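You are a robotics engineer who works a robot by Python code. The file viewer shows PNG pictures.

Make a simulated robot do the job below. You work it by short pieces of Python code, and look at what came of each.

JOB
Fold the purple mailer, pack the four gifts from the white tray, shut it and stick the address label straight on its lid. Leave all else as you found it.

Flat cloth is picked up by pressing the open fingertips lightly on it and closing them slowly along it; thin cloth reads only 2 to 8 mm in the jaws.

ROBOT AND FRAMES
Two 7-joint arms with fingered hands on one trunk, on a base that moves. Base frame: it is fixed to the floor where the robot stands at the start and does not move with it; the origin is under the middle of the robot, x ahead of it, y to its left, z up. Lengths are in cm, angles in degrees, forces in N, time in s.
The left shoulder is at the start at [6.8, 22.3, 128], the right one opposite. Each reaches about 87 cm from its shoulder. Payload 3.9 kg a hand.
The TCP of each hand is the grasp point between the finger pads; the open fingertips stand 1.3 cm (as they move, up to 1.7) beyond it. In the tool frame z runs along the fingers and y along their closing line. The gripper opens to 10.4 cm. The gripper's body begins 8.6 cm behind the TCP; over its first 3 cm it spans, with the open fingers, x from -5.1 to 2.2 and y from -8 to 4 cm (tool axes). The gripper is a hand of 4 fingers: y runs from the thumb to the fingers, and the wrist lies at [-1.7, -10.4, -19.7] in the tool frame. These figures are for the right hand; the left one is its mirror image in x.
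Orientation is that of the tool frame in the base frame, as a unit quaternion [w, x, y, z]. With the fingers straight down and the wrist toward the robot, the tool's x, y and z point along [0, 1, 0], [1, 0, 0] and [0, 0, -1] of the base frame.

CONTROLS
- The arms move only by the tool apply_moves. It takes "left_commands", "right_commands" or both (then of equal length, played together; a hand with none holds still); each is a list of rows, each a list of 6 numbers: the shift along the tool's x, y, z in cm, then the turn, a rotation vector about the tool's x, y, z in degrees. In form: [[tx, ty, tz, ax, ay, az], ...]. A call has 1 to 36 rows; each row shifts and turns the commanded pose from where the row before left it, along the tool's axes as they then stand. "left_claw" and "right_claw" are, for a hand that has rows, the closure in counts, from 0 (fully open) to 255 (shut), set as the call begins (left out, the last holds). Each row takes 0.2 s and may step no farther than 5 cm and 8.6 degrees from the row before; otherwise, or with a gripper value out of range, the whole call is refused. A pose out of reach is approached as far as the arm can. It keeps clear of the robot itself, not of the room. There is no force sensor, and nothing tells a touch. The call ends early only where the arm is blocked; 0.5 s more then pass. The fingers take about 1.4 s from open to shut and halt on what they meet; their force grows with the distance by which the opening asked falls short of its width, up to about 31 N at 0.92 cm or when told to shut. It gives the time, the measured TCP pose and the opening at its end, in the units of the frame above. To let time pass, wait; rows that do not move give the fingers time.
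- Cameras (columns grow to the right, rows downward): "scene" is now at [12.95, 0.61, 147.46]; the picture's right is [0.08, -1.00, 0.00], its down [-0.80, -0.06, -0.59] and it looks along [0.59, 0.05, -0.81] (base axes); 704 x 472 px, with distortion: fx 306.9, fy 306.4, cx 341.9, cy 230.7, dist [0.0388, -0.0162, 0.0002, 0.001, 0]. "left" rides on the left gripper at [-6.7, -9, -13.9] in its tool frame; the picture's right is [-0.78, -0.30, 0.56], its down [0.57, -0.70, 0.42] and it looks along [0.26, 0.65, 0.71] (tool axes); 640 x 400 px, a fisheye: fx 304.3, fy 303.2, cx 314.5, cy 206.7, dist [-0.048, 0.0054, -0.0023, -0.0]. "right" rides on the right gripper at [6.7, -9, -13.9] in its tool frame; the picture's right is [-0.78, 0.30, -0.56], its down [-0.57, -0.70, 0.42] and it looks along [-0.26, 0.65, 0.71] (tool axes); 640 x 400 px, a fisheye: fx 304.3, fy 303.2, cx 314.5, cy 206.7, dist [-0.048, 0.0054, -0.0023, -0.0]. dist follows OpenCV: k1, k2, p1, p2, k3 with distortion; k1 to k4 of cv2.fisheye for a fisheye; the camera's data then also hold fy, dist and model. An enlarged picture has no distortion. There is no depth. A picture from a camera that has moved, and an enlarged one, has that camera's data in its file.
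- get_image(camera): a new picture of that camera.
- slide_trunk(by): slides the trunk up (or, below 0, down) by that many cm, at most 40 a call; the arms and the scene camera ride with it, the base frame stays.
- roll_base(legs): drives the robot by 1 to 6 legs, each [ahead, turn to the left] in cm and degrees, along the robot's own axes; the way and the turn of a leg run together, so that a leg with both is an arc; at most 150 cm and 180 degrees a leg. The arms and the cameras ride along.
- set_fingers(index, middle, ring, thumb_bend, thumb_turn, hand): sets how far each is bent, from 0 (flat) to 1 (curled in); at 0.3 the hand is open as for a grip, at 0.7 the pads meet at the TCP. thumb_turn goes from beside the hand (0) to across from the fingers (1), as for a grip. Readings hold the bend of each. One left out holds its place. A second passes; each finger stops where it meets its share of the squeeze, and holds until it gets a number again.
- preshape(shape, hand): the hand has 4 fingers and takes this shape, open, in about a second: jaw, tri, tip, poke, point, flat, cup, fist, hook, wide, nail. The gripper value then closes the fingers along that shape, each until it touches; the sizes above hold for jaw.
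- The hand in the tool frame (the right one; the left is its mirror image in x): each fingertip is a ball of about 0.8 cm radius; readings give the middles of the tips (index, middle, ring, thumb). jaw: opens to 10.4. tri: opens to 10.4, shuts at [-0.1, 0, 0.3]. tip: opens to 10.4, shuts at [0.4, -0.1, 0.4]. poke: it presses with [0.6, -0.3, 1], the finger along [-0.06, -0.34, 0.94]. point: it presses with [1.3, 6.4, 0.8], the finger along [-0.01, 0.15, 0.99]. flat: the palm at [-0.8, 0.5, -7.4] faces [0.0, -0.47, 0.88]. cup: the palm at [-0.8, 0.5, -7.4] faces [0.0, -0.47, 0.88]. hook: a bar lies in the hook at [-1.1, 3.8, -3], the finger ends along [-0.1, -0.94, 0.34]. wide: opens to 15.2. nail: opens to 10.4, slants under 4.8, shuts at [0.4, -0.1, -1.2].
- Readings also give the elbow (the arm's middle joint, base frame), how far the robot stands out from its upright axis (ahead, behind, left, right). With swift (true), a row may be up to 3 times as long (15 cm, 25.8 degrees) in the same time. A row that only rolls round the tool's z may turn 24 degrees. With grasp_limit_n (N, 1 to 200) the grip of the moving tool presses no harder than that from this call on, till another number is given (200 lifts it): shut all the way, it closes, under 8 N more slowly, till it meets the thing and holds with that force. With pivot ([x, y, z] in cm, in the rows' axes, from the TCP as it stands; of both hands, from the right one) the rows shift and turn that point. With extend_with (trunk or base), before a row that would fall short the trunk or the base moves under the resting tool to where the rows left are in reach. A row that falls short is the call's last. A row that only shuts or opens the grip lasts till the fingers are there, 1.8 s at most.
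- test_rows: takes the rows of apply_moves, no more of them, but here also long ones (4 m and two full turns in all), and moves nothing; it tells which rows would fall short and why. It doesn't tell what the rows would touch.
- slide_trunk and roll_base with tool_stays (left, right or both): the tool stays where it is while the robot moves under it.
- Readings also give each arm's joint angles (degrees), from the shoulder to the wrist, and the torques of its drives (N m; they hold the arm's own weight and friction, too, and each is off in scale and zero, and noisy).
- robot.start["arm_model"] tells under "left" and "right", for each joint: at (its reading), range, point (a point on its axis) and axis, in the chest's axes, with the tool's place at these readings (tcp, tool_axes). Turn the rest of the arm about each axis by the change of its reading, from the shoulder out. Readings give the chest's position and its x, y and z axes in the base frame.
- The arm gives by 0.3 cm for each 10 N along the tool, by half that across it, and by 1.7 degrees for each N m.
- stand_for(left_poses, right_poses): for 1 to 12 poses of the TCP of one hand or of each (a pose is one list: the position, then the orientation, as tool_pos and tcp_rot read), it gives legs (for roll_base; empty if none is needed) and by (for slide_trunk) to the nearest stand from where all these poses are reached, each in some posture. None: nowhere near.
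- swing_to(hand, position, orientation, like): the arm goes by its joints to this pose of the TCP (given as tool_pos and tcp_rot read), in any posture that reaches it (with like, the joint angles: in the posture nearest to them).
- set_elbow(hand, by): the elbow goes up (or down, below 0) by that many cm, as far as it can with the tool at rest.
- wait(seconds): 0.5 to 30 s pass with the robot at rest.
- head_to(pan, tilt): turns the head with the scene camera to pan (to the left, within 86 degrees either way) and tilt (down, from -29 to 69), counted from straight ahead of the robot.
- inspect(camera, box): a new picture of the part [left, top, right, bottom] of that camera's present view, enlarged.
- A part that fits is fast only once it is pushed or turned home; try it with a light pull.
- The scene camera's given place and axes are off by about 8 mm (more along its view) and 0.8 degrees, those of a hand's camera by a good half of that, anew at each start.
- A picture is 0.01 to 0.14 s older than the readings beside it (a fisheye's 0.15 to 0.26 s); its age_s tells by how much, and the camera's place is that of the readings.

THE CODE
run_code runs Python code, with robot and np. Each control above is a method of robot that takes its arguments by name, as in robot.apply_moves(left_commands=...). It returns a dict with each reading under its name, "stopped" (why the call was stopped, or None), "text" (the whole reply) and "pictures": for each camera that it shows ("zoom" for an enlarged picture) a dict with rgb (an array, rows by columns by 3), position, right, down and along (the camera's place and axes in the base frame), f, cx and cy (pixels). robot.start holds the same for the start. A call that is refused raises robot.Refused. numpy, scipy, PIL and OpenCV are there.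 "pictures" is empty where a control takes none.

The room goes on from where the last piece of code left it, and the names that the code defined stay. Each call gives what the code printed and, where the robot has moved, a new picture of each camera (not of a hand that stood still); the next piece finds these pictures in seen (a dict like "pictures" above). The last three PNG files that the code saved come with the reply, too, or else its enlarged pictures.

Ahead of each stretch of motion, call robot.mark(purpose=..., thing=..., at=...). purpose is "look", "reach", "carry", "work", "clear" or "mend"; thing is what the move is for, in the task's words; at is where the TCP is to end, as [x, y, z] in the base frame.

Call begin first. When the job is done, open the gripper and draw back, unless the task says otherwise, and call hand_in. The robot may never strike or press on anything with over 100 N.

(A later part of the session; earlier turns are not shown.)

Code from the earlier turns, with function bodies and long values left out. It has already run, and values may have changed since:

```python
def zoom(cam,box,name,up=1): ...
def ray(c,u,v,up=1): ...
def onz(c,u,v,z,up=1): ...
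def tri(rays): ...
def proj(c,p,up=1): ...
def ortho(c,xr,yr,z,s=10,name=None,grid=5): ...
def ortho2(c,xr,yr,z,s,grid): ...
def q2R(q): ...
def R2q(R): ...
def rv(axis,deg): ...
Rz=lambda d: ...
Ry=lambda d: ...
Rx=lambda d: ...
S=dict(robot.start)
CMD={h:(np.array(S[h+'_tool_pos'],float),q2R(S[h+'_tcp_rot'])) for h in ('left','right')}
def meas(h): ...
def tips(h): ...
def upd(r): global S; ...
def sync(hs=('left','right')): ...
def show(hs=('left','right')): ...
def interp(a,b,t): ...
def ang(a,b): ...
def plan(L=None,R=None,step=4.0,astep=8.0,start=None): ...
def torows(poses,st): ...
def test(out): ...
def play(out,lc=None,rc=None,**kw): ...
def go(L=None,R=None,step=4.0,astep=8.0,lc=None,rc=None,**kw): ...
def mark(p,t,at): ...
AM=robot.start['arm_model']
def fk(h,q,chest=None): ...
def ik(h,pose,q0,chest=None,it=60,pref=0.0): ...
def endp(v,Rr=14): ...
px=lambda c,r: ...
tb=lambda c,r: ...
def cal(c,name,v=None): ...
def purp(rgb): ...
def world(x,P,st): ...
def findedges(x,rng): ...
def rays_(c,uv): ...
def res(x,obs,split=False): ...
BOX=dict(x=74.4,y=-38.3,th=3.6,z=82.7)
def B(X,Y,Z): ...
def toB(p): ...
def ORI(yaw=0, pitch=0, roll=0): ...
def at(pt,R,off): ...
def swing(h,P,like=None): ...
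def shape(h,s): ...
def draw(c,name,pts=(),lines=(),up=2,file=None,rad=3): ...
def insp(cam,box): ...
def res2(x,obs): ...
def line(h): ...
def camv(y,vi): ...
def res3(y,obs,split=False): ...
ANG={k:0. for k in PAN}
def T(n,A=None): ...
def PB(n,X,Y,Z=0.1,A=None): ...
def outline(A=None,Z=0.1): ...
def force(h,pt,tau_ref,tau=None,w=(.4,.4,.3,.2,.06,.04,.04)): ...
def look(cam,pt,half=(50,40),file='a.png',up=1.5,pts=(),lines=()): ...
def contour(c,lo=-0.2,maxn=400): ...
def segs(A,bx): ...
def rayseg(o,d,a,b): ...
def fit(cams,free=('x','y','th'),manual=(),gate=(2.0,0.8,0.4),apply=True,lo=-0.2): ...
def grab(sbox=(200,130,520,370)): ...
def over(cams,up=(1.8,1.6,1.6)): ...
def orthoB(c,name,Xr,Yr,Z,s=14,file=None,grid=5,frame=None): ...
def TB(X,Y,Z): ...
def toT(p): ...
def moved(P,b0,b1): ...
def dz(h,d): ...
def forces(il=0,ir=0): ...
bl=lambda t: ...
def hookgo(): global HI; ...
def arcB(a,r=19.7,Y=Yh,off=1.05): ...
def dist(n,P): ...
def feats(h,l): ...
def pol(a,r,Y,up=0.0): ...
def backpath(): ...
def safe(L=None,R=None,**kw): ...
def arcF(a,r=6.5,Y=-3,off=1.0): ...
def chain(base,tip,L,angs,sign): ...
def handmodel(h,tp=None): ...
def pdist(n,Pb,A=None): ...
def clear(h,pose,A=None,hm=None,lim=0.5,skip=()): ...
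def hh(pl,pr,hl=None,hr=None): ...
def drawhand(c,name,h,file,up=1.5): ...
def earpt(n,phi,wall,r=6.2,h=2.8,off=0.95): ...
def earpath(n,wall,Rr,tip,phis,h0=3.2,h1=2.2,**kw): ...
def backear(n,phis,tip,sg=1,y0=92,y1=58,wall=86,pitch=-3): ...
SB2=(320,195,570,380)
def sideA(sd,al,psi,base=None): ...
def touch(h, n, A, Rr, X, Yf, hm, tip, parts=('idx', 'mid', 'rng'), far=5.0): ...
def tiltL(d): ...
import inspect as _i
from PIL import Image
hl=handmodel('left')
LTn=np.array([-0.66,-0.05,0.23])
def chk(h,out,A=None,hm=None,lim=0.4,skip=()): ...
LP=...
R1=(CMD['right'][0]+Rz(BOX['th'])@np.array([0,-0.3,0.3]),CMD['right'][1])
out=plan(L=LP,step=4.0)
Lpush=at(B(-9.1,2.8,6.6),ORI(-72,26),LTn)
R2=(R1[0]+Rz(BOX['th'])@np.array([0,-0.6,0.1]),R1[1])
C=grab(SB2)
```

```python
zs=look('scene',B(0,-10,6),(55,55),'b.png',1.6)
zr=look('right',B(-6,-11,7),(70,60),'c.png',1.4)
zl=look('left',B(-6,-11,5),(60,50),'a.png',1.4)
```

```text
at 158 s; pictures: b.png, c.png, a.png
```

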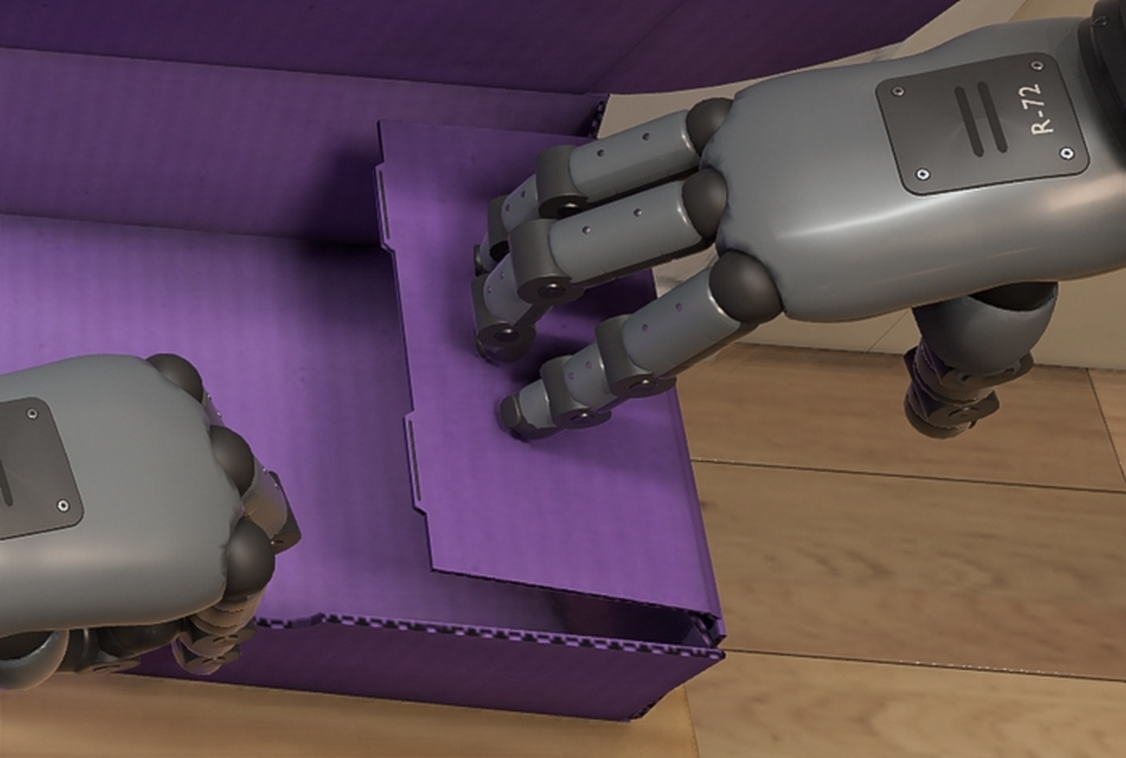

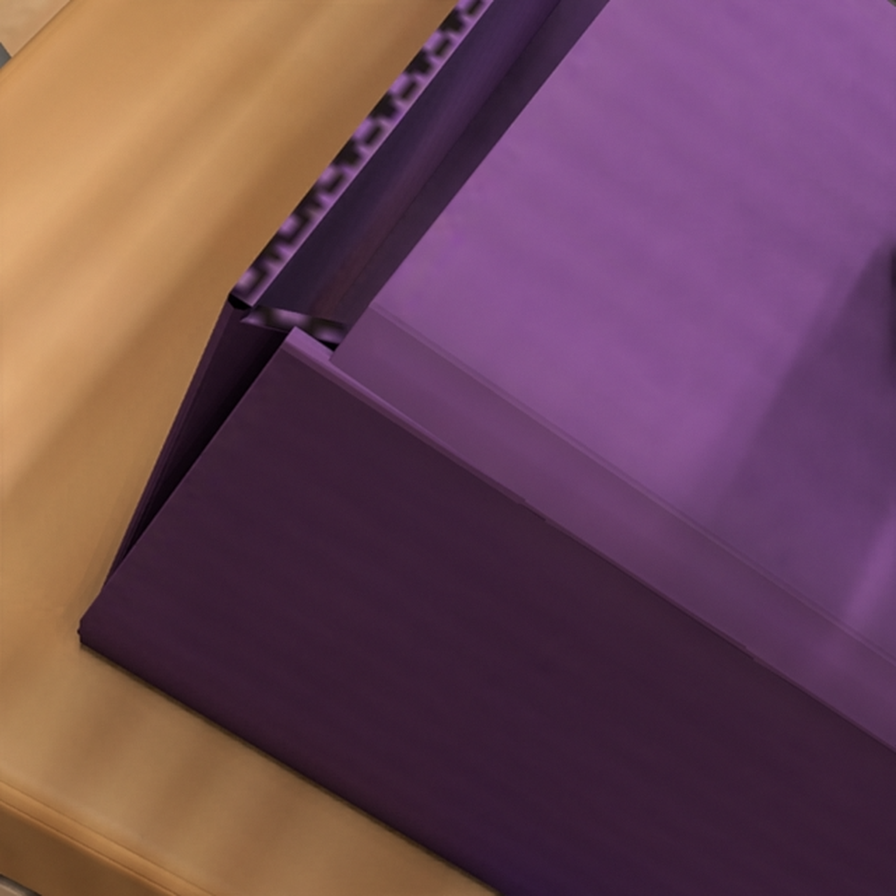

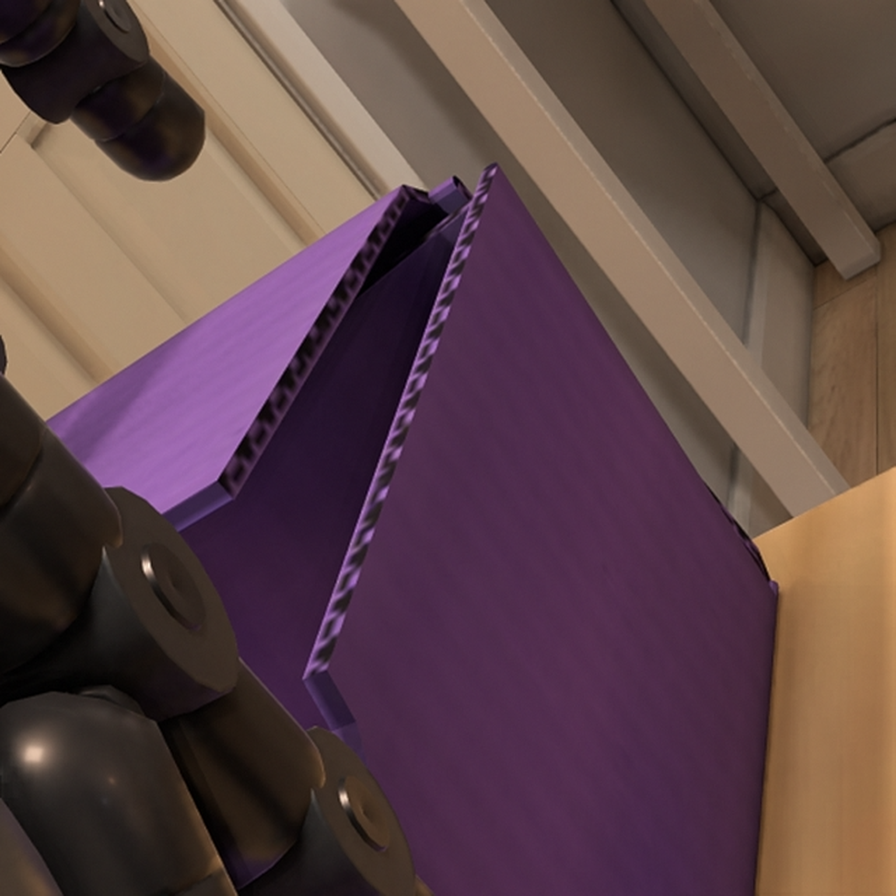

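```python
cs,cr,cl=cal(zs,'scene'),cal(zr,'right'),cal(zl,'left')
def T3(nme,s=None,r=None,l=None,us=1.6,ur=1.4,ul=1.4):
    rs=[ray(c,*p,u) for c,p,u in((cs,s,us),(cr,r,ur),(cl,l,ul)) if p]
    p,e=tri(rs); print(nme,toB(p),e); return p
T3('Ftop',(722,654),(238,296),(492,166))
T3('ORtop',(722,638),(291,335),(459,182))
T3('floorcorner',(632,719),(82,636),(775,588))
T3('IRcorner top',(433,569),None,(221,478))
T3('IRhinge top',(700,610),(375,305),(403,186))
T3('notch',(318,617),None,(316,676))
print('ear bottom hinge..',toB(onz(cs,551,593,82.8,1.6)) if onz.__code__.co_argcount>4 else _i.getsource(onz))
```

```text
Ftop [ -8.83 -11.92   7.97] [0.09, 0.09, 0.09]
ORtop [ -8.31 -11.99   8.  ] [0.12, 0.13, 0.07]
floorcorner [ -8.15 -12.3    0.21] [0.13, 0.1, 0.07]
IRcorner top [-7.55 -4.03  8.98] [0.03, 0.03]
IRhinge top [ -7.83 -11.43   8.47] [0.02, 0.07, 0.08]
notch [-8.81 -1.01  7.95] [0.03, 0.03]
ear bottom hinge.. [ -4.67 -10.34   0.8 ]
at 158 s; pictures: none, as the robot has not moved
```

```python
b_=B(-0.26,0.08,0); BOX['x'],BOX['y']=float(b_[0]),float(b_[1])
ANG.update(F=85,OR=92.5,SR=70,IR=14,FeR=115,BeR=112)
pR,RR_=meas('right')
tipsB=[toB(pR+RR_@np.array(t)) for t in S['right_fingertips']]; print(np.round(tipsB,2), toB(pR), toB(CMD['right'][0]))
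print([np.round(dist('IR',B(*t)),2) for t in tipsB[:3]], PB('IR',0,-20.88), PB('IR',0,-28.5))
def ball(th,d,H=(-11.72,8.15),r=0.95):
    t=np.radians(th); return np.array([H[0]+d*np.cos(t)+r*np.sin(t), H[1]-d*np.sin(t)+r*np.cos(t)])
for th,d in [(-4,5.1),(10,4.9),(25,4.7),(35,4.7),(55,4.8),(75,5.0),(90,5.0)]: print(th,ball(th,d))
```

```text
[[ -2.64  -7.44   9.59]
 [ -0.36  -6.78   9.75]
 [  1.99  -6.96  10.02]
 [ -1.41 -18.93   9.8 ]] [ -1.45 -12.91   9.94] [ -1.62 -13.04   9.63]
[array([ -2.64, -24.9 ,  -1.05]), array([ -0.36, -25.57,  -1.16]), array([  1.99, -25.4 ,  -1.45])] [  0.   -11.38   8.2 ] [ 0.   -3.78  8.67]
-4 [-6.7   9.45]
10 [-6.73  8.23]
25 [-7.06  7.02]
35 [-7.33  6.23]
55 [-8.19  4.76]
75 [-9.51  3.57]
90 [-10.77   3.15]
at 158 s; pictures: none, as the robot has not moved
```

```python
RS=CMD['right'][1]
mark('work','right inner wall of the purple mailer',B(-1.5,-12.1,3.4))
Lp2=(CMD['left'][0]+Rz(BOX['th'])@np.array([0.3,0,0]),CMD['left'][1])
safe(L=[Lp2,Lp2],R=[(B(-1.55,-13.4,8.7),RS),(B(-1.5,-13.4,7.4),RS)],step=0.7)
def st(h):
    p,R=meas(h); print(h[0],'tcp',np.round(toB(p),2),'err',np.round((p-CMD[h][0])@Rz(BOX['th']),2),'w',S[h+'_gripper_width'],'tips',[list(np.round(toB(p+R@np.array(t)),1)) for t in S[h+'_fingertips']])
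np.set_printoptions(legacy='1.25') if np.__version__>='2' else None
st('right'); st('left')
zs=look('scene',B(0,-10,6),(55,55),'b.png',1.6)
zr=look('right',B(-6,-11,7),(70,60),'c.png',1.2)
zl=look('left',B(-6,-11,5),(60,50),'a.png',1.2)
```

```text
r tcp [ -1.4  -12.94   8.49] err [0.1  0.46 1.09] w 10.29 tips [[-2.6, -7.1, 8.4], [-0.3, -6.8, 8.5], [2.0, -7.0, 8.8], [-1.3, -19.0, 8.2]]
l tcp [-8.49  2.32  6.94] err [-0.22 -0.14  0.11] w 0.02 tips [[-9.2, 1.9, 6.7], [-8.1, 4.9, 10.8], [-6.5, 6.1, 11.5], [-9.8, 4.0, 10.4]]
at 160 s; pictures: scene, right, b.png, c.png, a.png
```

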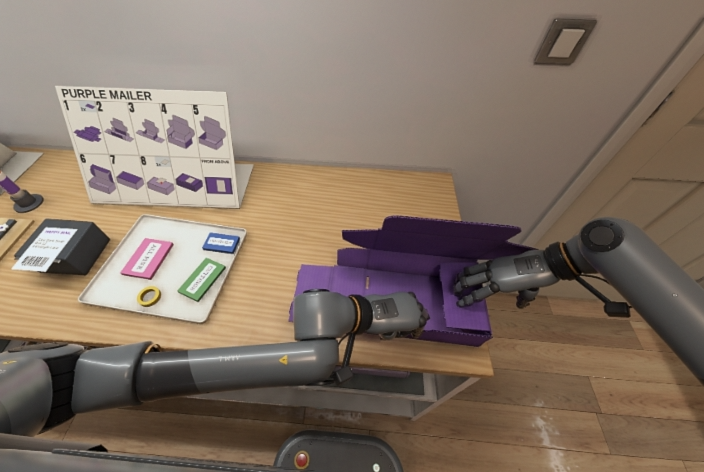

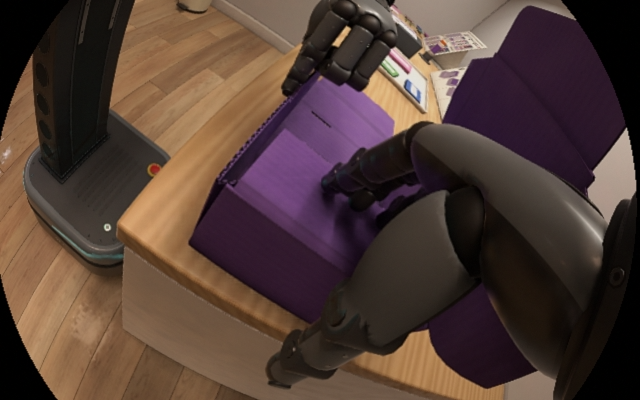

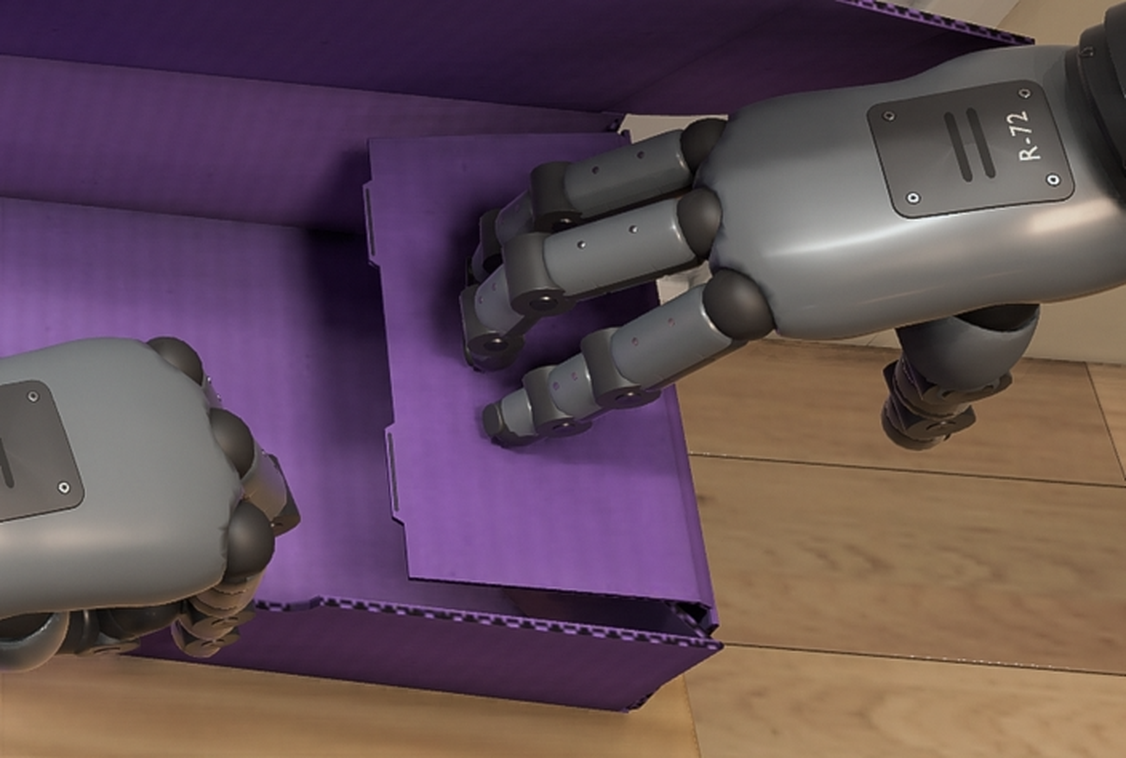

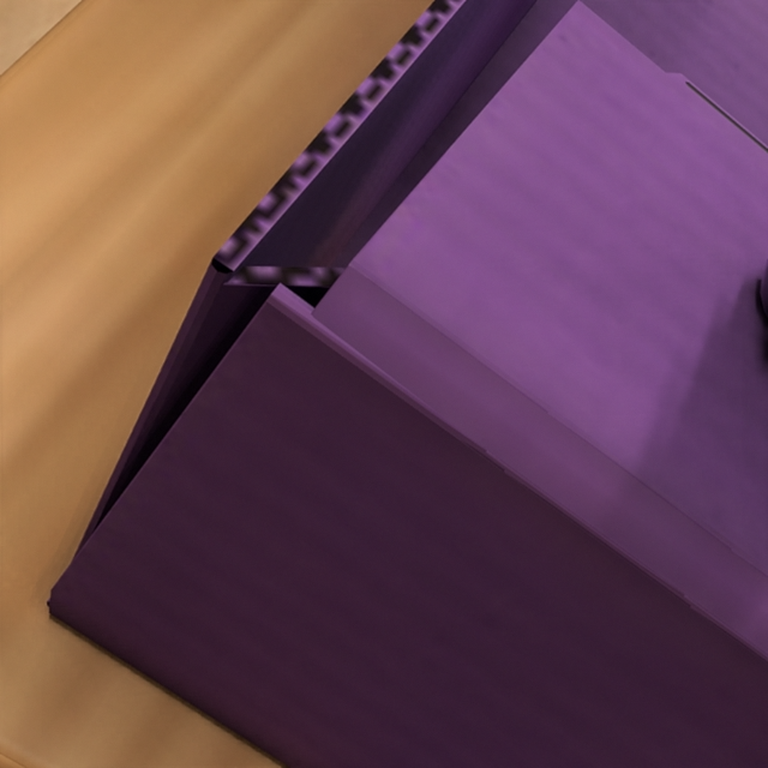

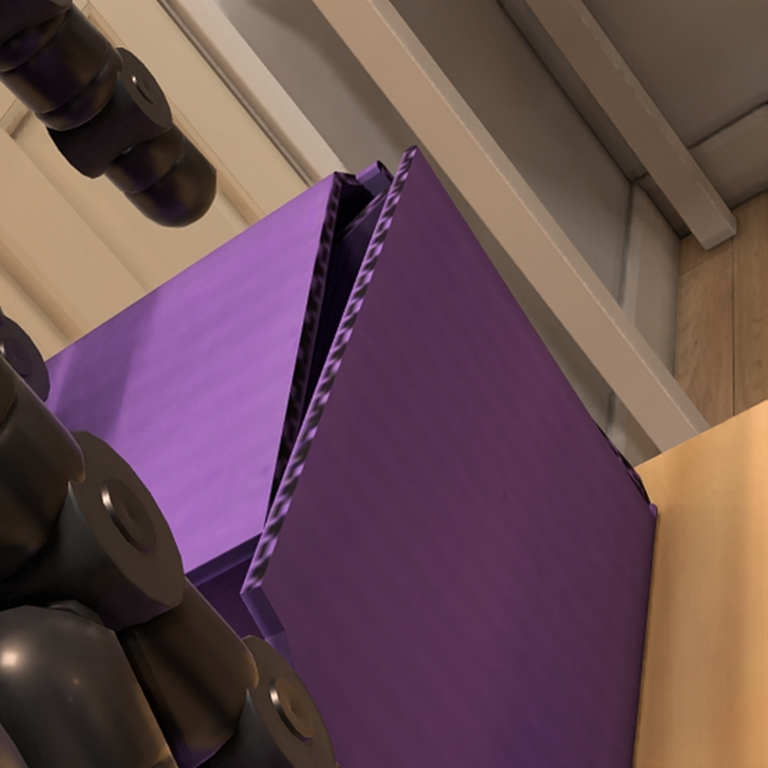

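```python
cs,cr,cl=cal(zs,'scene'),cal(zr,'right'),cal(zl,'left')
k_=dict(ur=1.2,ul=1.2)
T3('Ftop',(720,646),(220,262),(412,149),**k_)
T3('ORtop',(717,627),(277,288),(381,166),**k_)
T3('floorcorner',(626,711),(50,606),(653,512),**k_)
T3('IRcorner top',(409,577),(581,2),None,**k_)
T3('IRhinge top',(692,601),(349,265),(336,173),**k_)
T3('notch',(315,601),None,(254,591),**k_)
print('ear bottom',toB(onz(cs,517,591,82.7,1.6)))
C=grab(SB2); ANG.update(B=88)
fit(C,free=('x','y','th','F','B','lid','flR'),lo=-0.04,apply=False)
Image.fromarray(C[0][1]['rgb']).resize((1267,853),Image.LANCZOS).save('a.png')
look('right',B(3,-14,16),(130,110),'b.png',1.4);
line('right')
```

```text
Ftop [ -8.54 -11.98   7.92] [0.09, 0.17, 0.13]
ORtop [ -7.99 -11.94   8.  ] [0.14, 0.23, 0.14]
floorcorner [ -7.86 -12.31   0.09] [0.1, 0.16, 0.08]
IRcorner top [-6.99 -3.91  7.25] [0.13, 0.13]
IRhinge top [ -7.53 -11.35   8.38] [0.02, 0.16, 0.15]
notch [-8.37 -1.04  7.89] [0.06, 0.06]
ear bottom [-4.68 -9.36  0.7 ]
fit {'x': 72.21, 'y': -53.09, 'th': 1.1, 'F': 84.9, 'B': 86.82, 'lid': 21.98, 'flR': -1.48} n [(353, 400), (309, 400), (292, 400)] rms 0.10 
r cmdz 89.40 err [0.08 0.46 1.09] [ 2.41 -0.3   0.36] tau [1.57, 8.46, 1.81, 0.75, -2.77, -0.58, -0.17] tips [1.17, 5.82, 0.3] [-0.05, -6.02, 0.06]
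at 160 s; pictures: a.png, b.png
```

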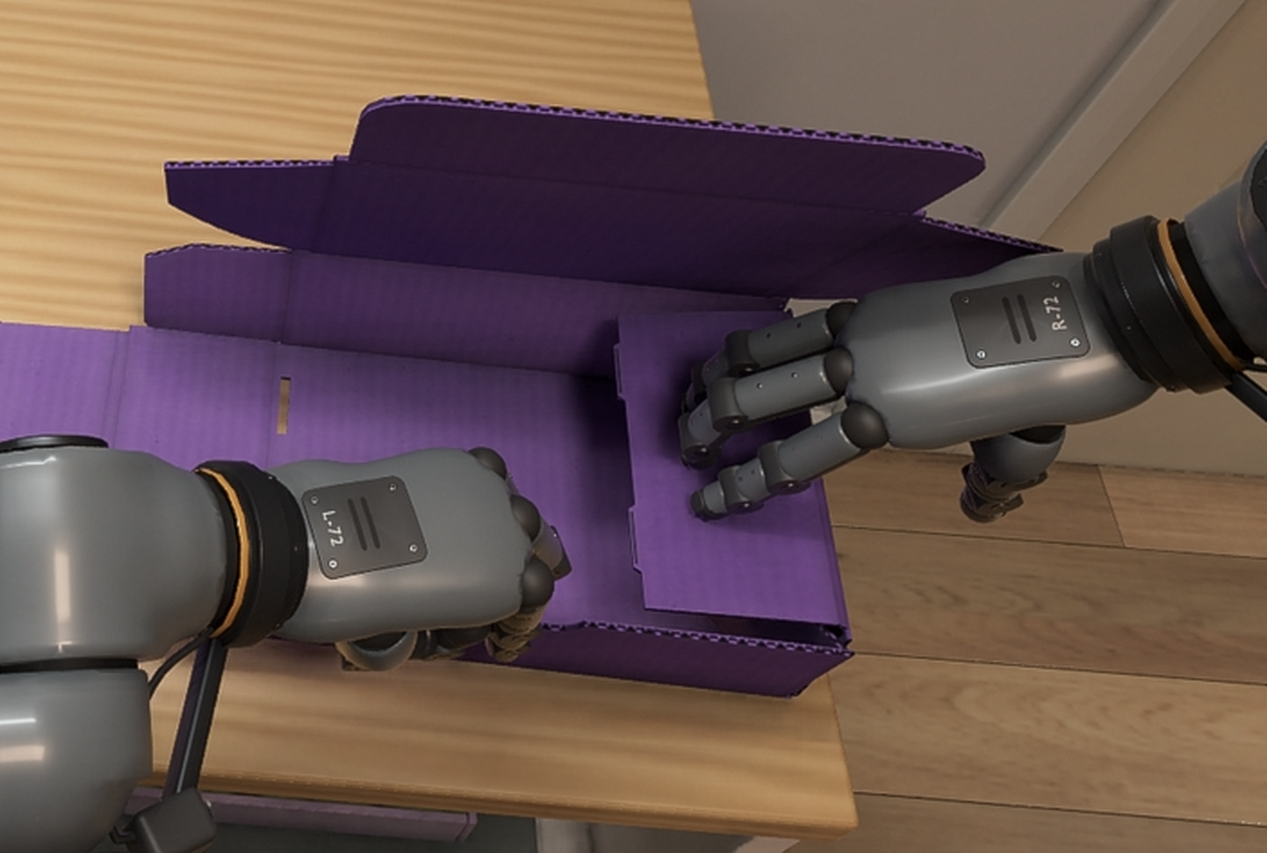

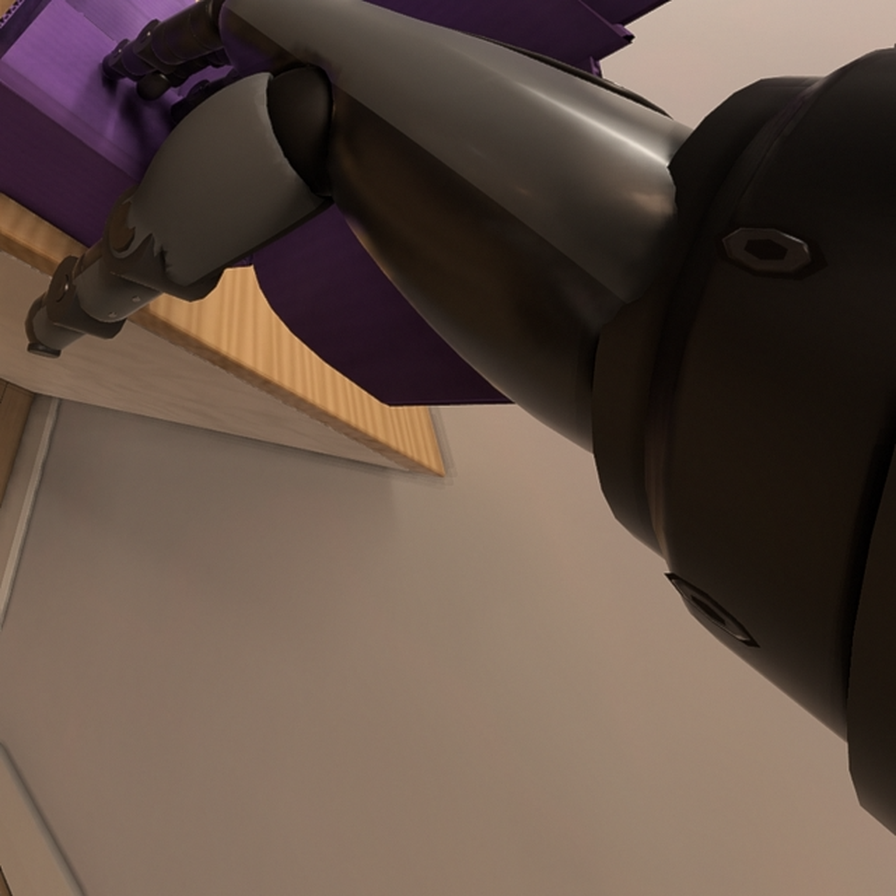

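```python
fit(C,free=('x','y','th','F','B','lid','flR'),lo=-0.04)
pc=toB(CMD['right'][0]); print(pc)
tgt=B(pc[0],pc[1]-0.9,9.4)
mark('mend','right side wall and its ears',tgt)
safe(R=[(B(pc[0],pc[1]-0.3,8.6),RS),(tgt,RS)],step=0.7)
st('right'); st('left')
zs=look('scene',B(0,-10,6),(55,55),'b.png',1.6)
zr=look('right',B(-6,-11,7),(70,60),'c.png',1.2)
zl=look('left',B(-6,-11,5),(60,50),'a.png',1.2)
```

```text
fit {'x': 72.21, 'y': -53.09, 'th': 1.1, 'F': 84.9, 'B': 86.82, 'lid': 21.98, 'flR': -1.48} n [(353, 400), (309, 400), (292, 400)] rms 0.10 
[ -1.57 -13.17   7.4 ]
r tcp [ -1.47 -14.05   9.43] err [0.1  0.02 0.03] w 10.05 tips [[-2.8, -8.1, 9.1], [-0.5, -8.7, 9.0], [1.8, -8.0, 9.4], [-1.3, -20.1, 9.3]]
l tcp [-8.77  2.33  6.97] err [-0.04 -0.19  0.14] w 0.02 tips [[-9.5, 2.0, 6.6], [-8.5, 4.9, 10.8], [-6.8, 6.2, 11.6], [-10.1, 4.1, 10.4]]
at 162 s; pictures: scene, right, b.png, c.png, a.png
```

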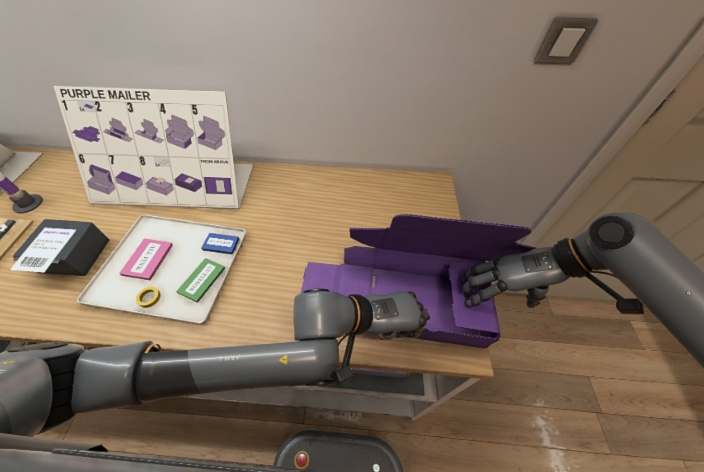

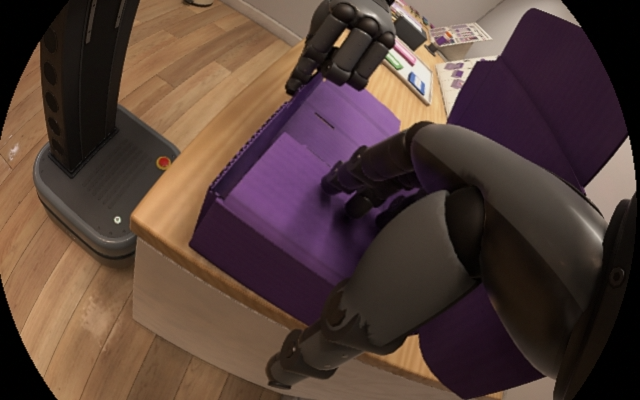

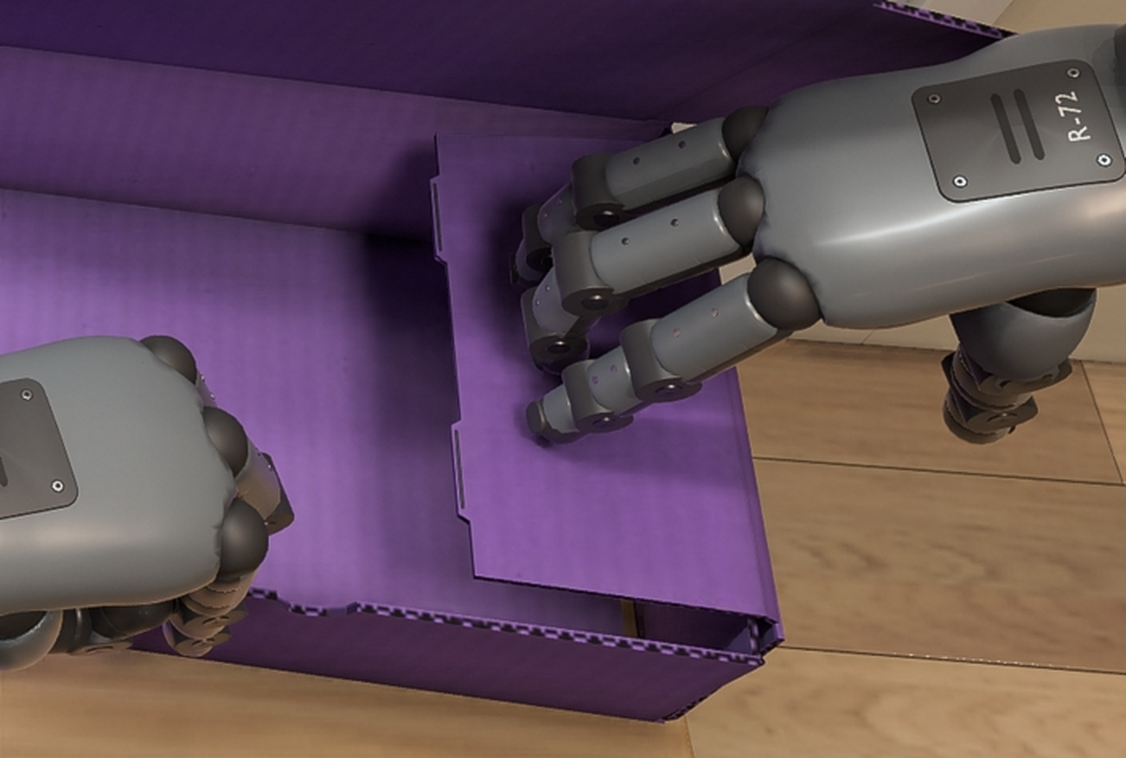

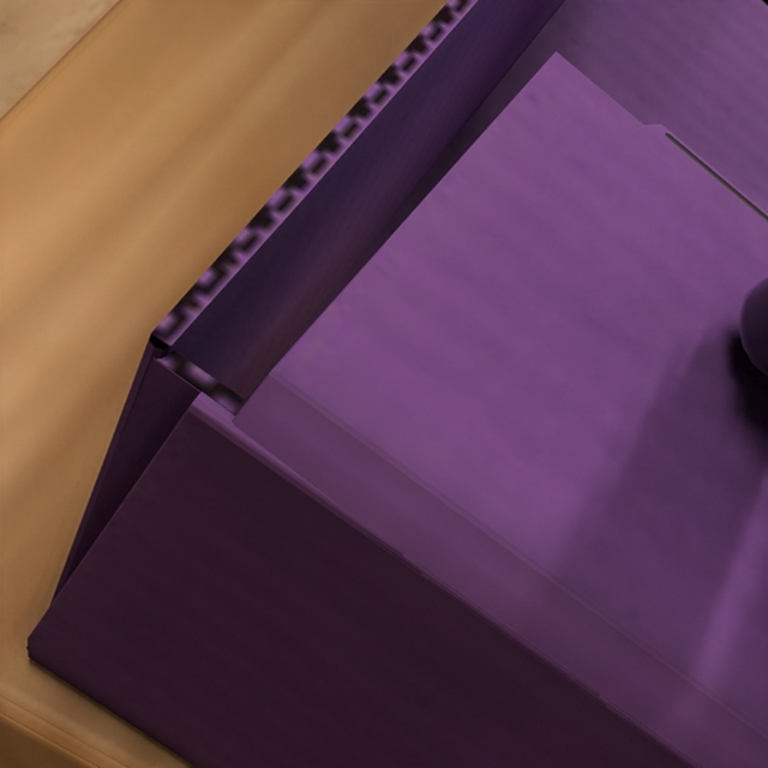

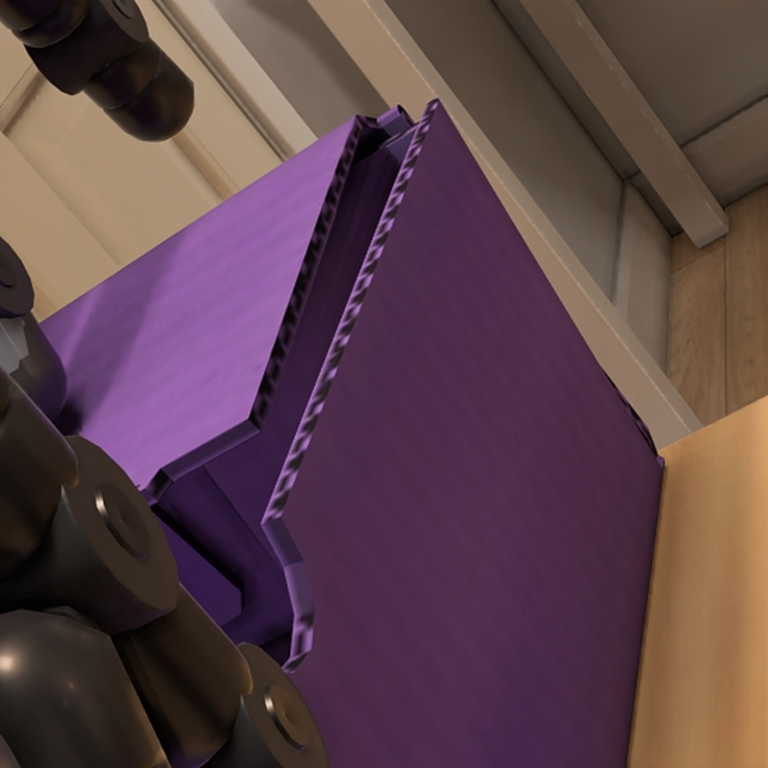

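```python
C=grab(SB2)
ANG.update(FeR=90,BeR=115,OR=90,SR=72,IR=20)
fit(C,free=('x','y','th','F','B','lid','flR'),lo=-0.04)
man=[('left',zl,1.2,243,585,'BeR',(8.5,-19.48)),('left',zl,1.2,243,612,'BeR',(8.22,-19.2)),
('scene',zs,1.6,475,576,'IR',(-7.28,-28.5)),('scene',zs,1.6,437,133,'IR',(7.28,-28.5)),('right',zr,1.2,198,400,'OR',(-8,-20.25)),('left',zl,1.2,255,427,'IR',(-7.28,-28.5)),('left',zl,1.2,398,108,'OR',(-8,-20.25)),('scene',zs,1.6,780,640,'OR',(-8,-20.25))]
fit(C,free=('BeR','OR','SR','IR'),manual=man,lo=-0.04)
for n,xy in [('FeR',(-15.2,-17.1)),('FeR',(-13.93,-19.55)),('BeR',(15.05,-17.07)),('BeR',(13.83,-19.48))]:
    p=PB(n,*xy); print(n,p,dist('IR',B(*p)))
print(toT(B(0,-12.33,0)),toT(B(-8,-12.33,0)),toT(B(8,-12.33,0)))
z2=look('left',B(0,-11,3),(40,35),'b.png',1.2,lines=outline())
z3=look('scene',B(5,-10,6),(25,25),'c.png',1.2)
draw(C[0][1],'scene',lines=outline(),up=1.8,file='a.png'); st('right')
```

```text
fit {'x': 72.45, 'y': -54.56, 'th': -0.45, 'F': 84.9, 'B': 86.75, 'lid': 21.83, 'flR': -2.26} n [(351, 400), (284, 400), (268, 400)] rms 0.12 
fit {'BeR': 89.0, 'OR': 89.39, 'SR': 36.48, 'IR': 60.13} n [(349, 400), (284, 400), (279, 400)] rms 0.12 ('man', array([0.6 , 0.43, 0.05, 0.08, 0.26, 0.05, 0.07, 0.19]))
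FeR [ -3.59 -12.1    7.8 ] [ -3.59 -20.9    0.84]
FeR [ -1.03 -12.1    6.75] [ -1.03 -21.01   1.88]
BeR [  3.31 -12.14   7.5 ] [  3.31 -20.9    1.13]
BeR [  0.84 -12.18   6.42] [  0.84 -20.97   2.21]
[ -4.36 -28.23   0.  ] [-12.35 -27.74   0.  ] [  3.62 -28.72   0.  ]
r tcp [ -1.35 -12.63   9.43] err [0.1  0.02 0.03] w 10.05 tips [[-2.8, -6.7, 9.1], [-0.5, -7.3, 9.0], [1.8, -6.5, 9.4], [-1.0, -18.6, 9.3]]
at 162 s; pictures: b.png, c.png, a.png
```

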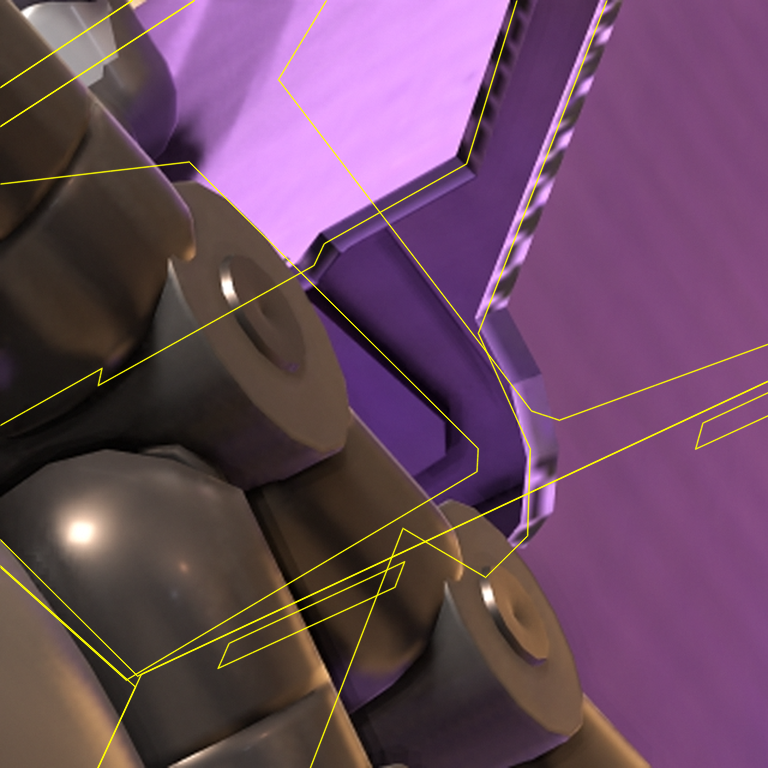

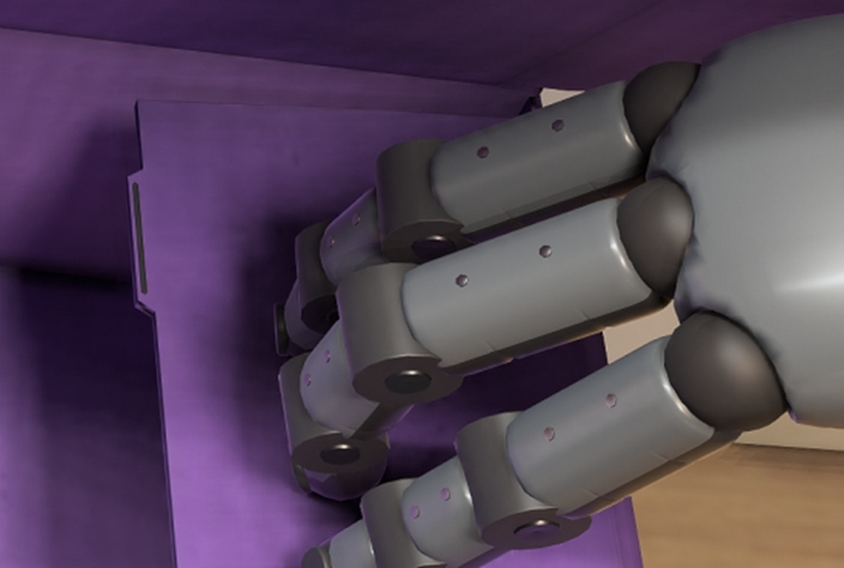

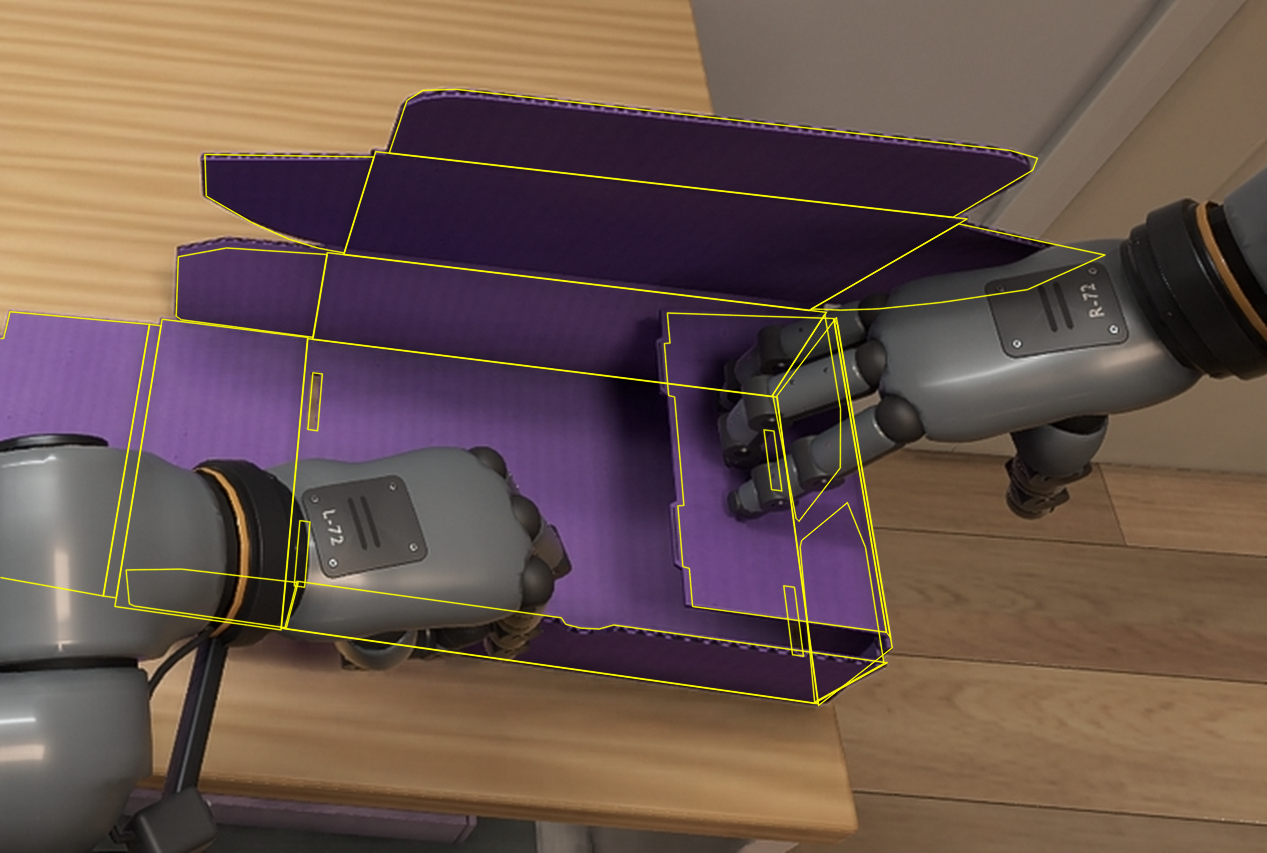

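```python
RS=ORI(91.0,0); pc=toB(CMD['right'][0]); print(pc, ang(RS,CMD['right'][1]))
mark('work','right inner wall of the purple mailer',B(-1.5,-12.1,3.4))
safe(R=[(B(pc[0],-12.75,8.0),interp(CMD['right'],(CMD['right'][0],RS),0.5)[1]),(B(pc[0],-12.95,6.7),RS)],step=0.75)
st('right'); st('left')
zs=look('scene',B(0,-10,6),(55,55),'b.png',1.6)
zr=look('right',B(-6,-11,7),(70,60),'c.png',1.2)
zl=look('left',B(-6,-11,5),(60,50),'a.png',1.2)
```

```text
[ -1.45 -12.65   9.4 ] 1.6055563600125407
r tcp [ -1.34 -12.88   6.76] err [0.1  0.07 0.06] w 10.14 tips [[-2.7, -7.0, 6.5], [-0.4, -6.8, 6.5], [1.9, -6.8, 6.8], [-1.2, -18.9, 6.7]]
l tcp [-9.08  3.56  6.95] err [-0.04 -0.18  0.12] w 0.02 tips [[-9.7, 3.1, 6.6], [-8.9, 6.1, 10.8], [-7.3, 7.4, 11.5], [-10.4, 5.2, 10.4]]
at 163 s; pictures: scene, right, b.png, c.png, a.png
```

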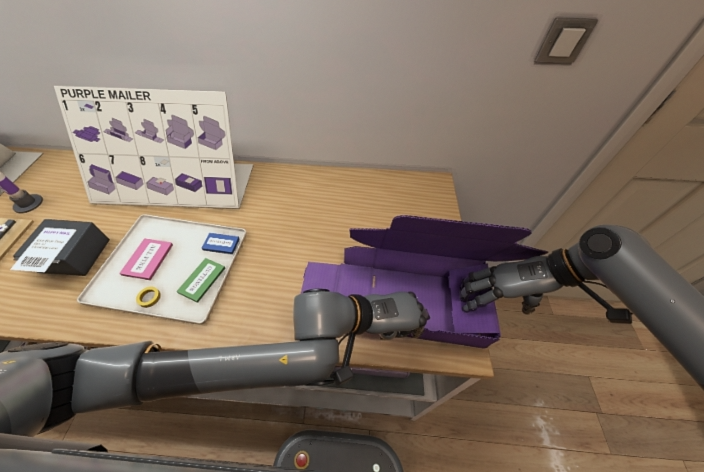

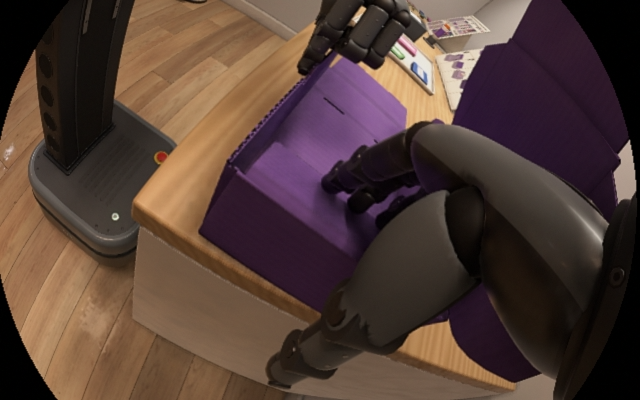

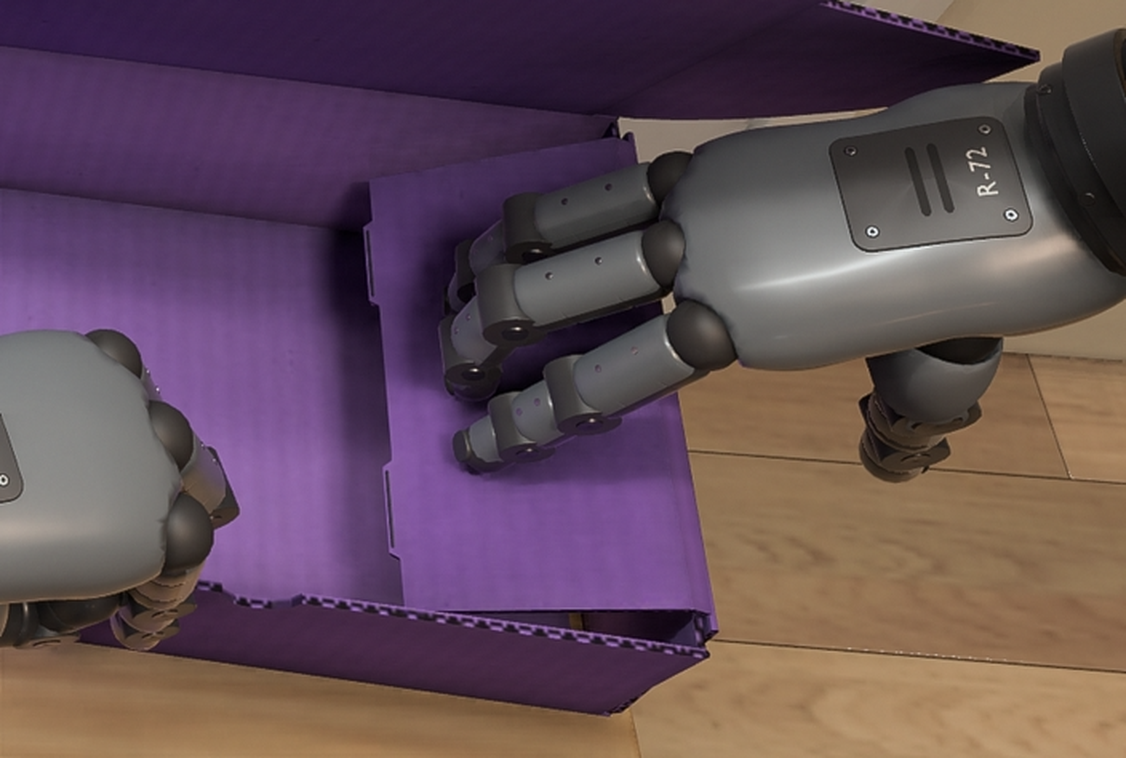

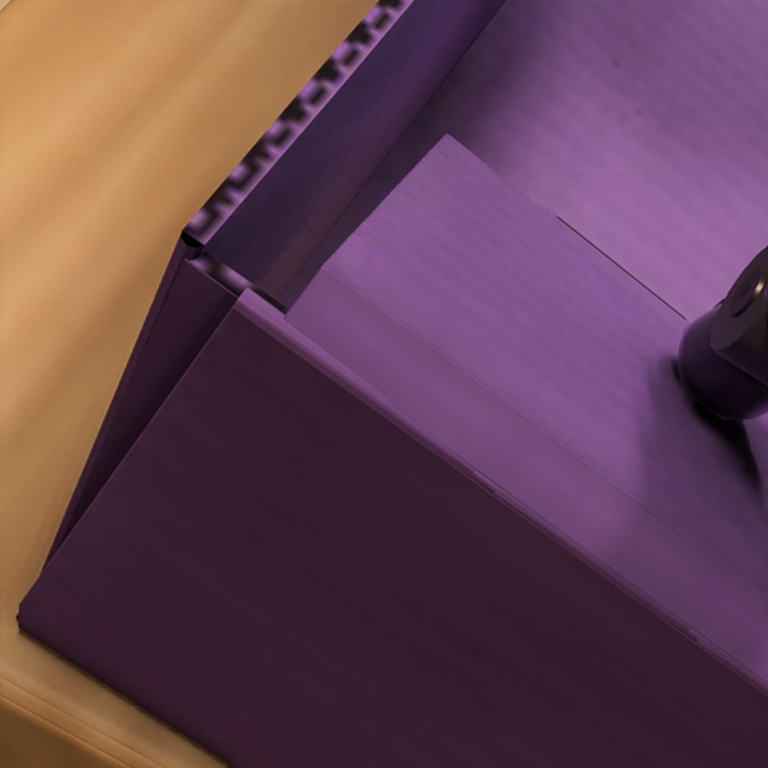

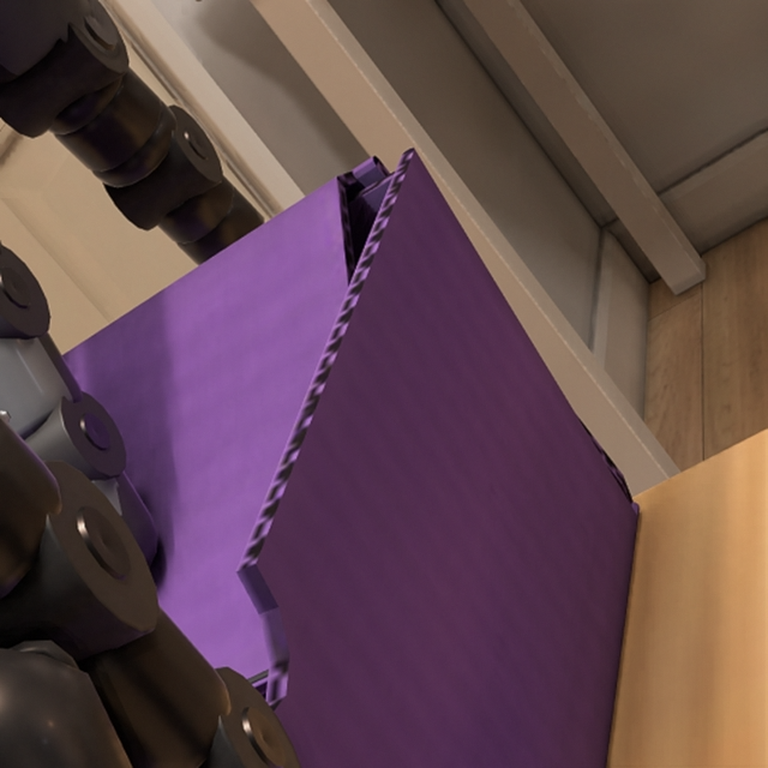

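```python
X0=-1.45
safe(R=[(B(X0,-10.45,6.7),RS)],step=0.62,rc=149,grasp_limit_n=20); st('right')
safe(R=[(B(X0,-10.95,5.1),RS)],step=0.9,rc=176); st('right')
safe(R=[(B(X0,-11.5,4.0),RS)],step=0.7,rc=205); st('right')
zs=look('scene',B(0,-10,6),(55,55),'b.png',1.6)
zr=look('right',B(-6,-11,5),(90,75),'c.png',1.2)
zl=look('left',B(-6,-11,5),(60,50),'a.png',1.2)
```

```text
r tcp [ -1.34 -10.53   6.66] err [ 0.11 -0.08 -0.04] w 6.67 tips [[-2.6, -6.0, 6.0], [-0.4, -5.3, 6.2], [2.0, -5.6, 6.5], [-1.4, -13.1, 6.5]]
r tcp [ -1.33 -11.01   5.17] err [ 0.12 -0.06  0.07] w 3.06 tips [[-2.2, -8.5, 4.9], [-0.3, -8.2, 4.9], [1.9, -7.1, 5.2], [-1.4, -11.3, 5.3]]
r tcp [ -1.21 -11.31   4.77] err [0.24 0.19 0.77] w 2.63 tips [[-2.1, -8.8, 4.5], [-0.2, -8.7, 4.5], [1.9, -8.4, 4.8], [-1.2, -11.5, 4.9]]
at 167 s; pictures: scene, right, b.png, c.png, a.png
```

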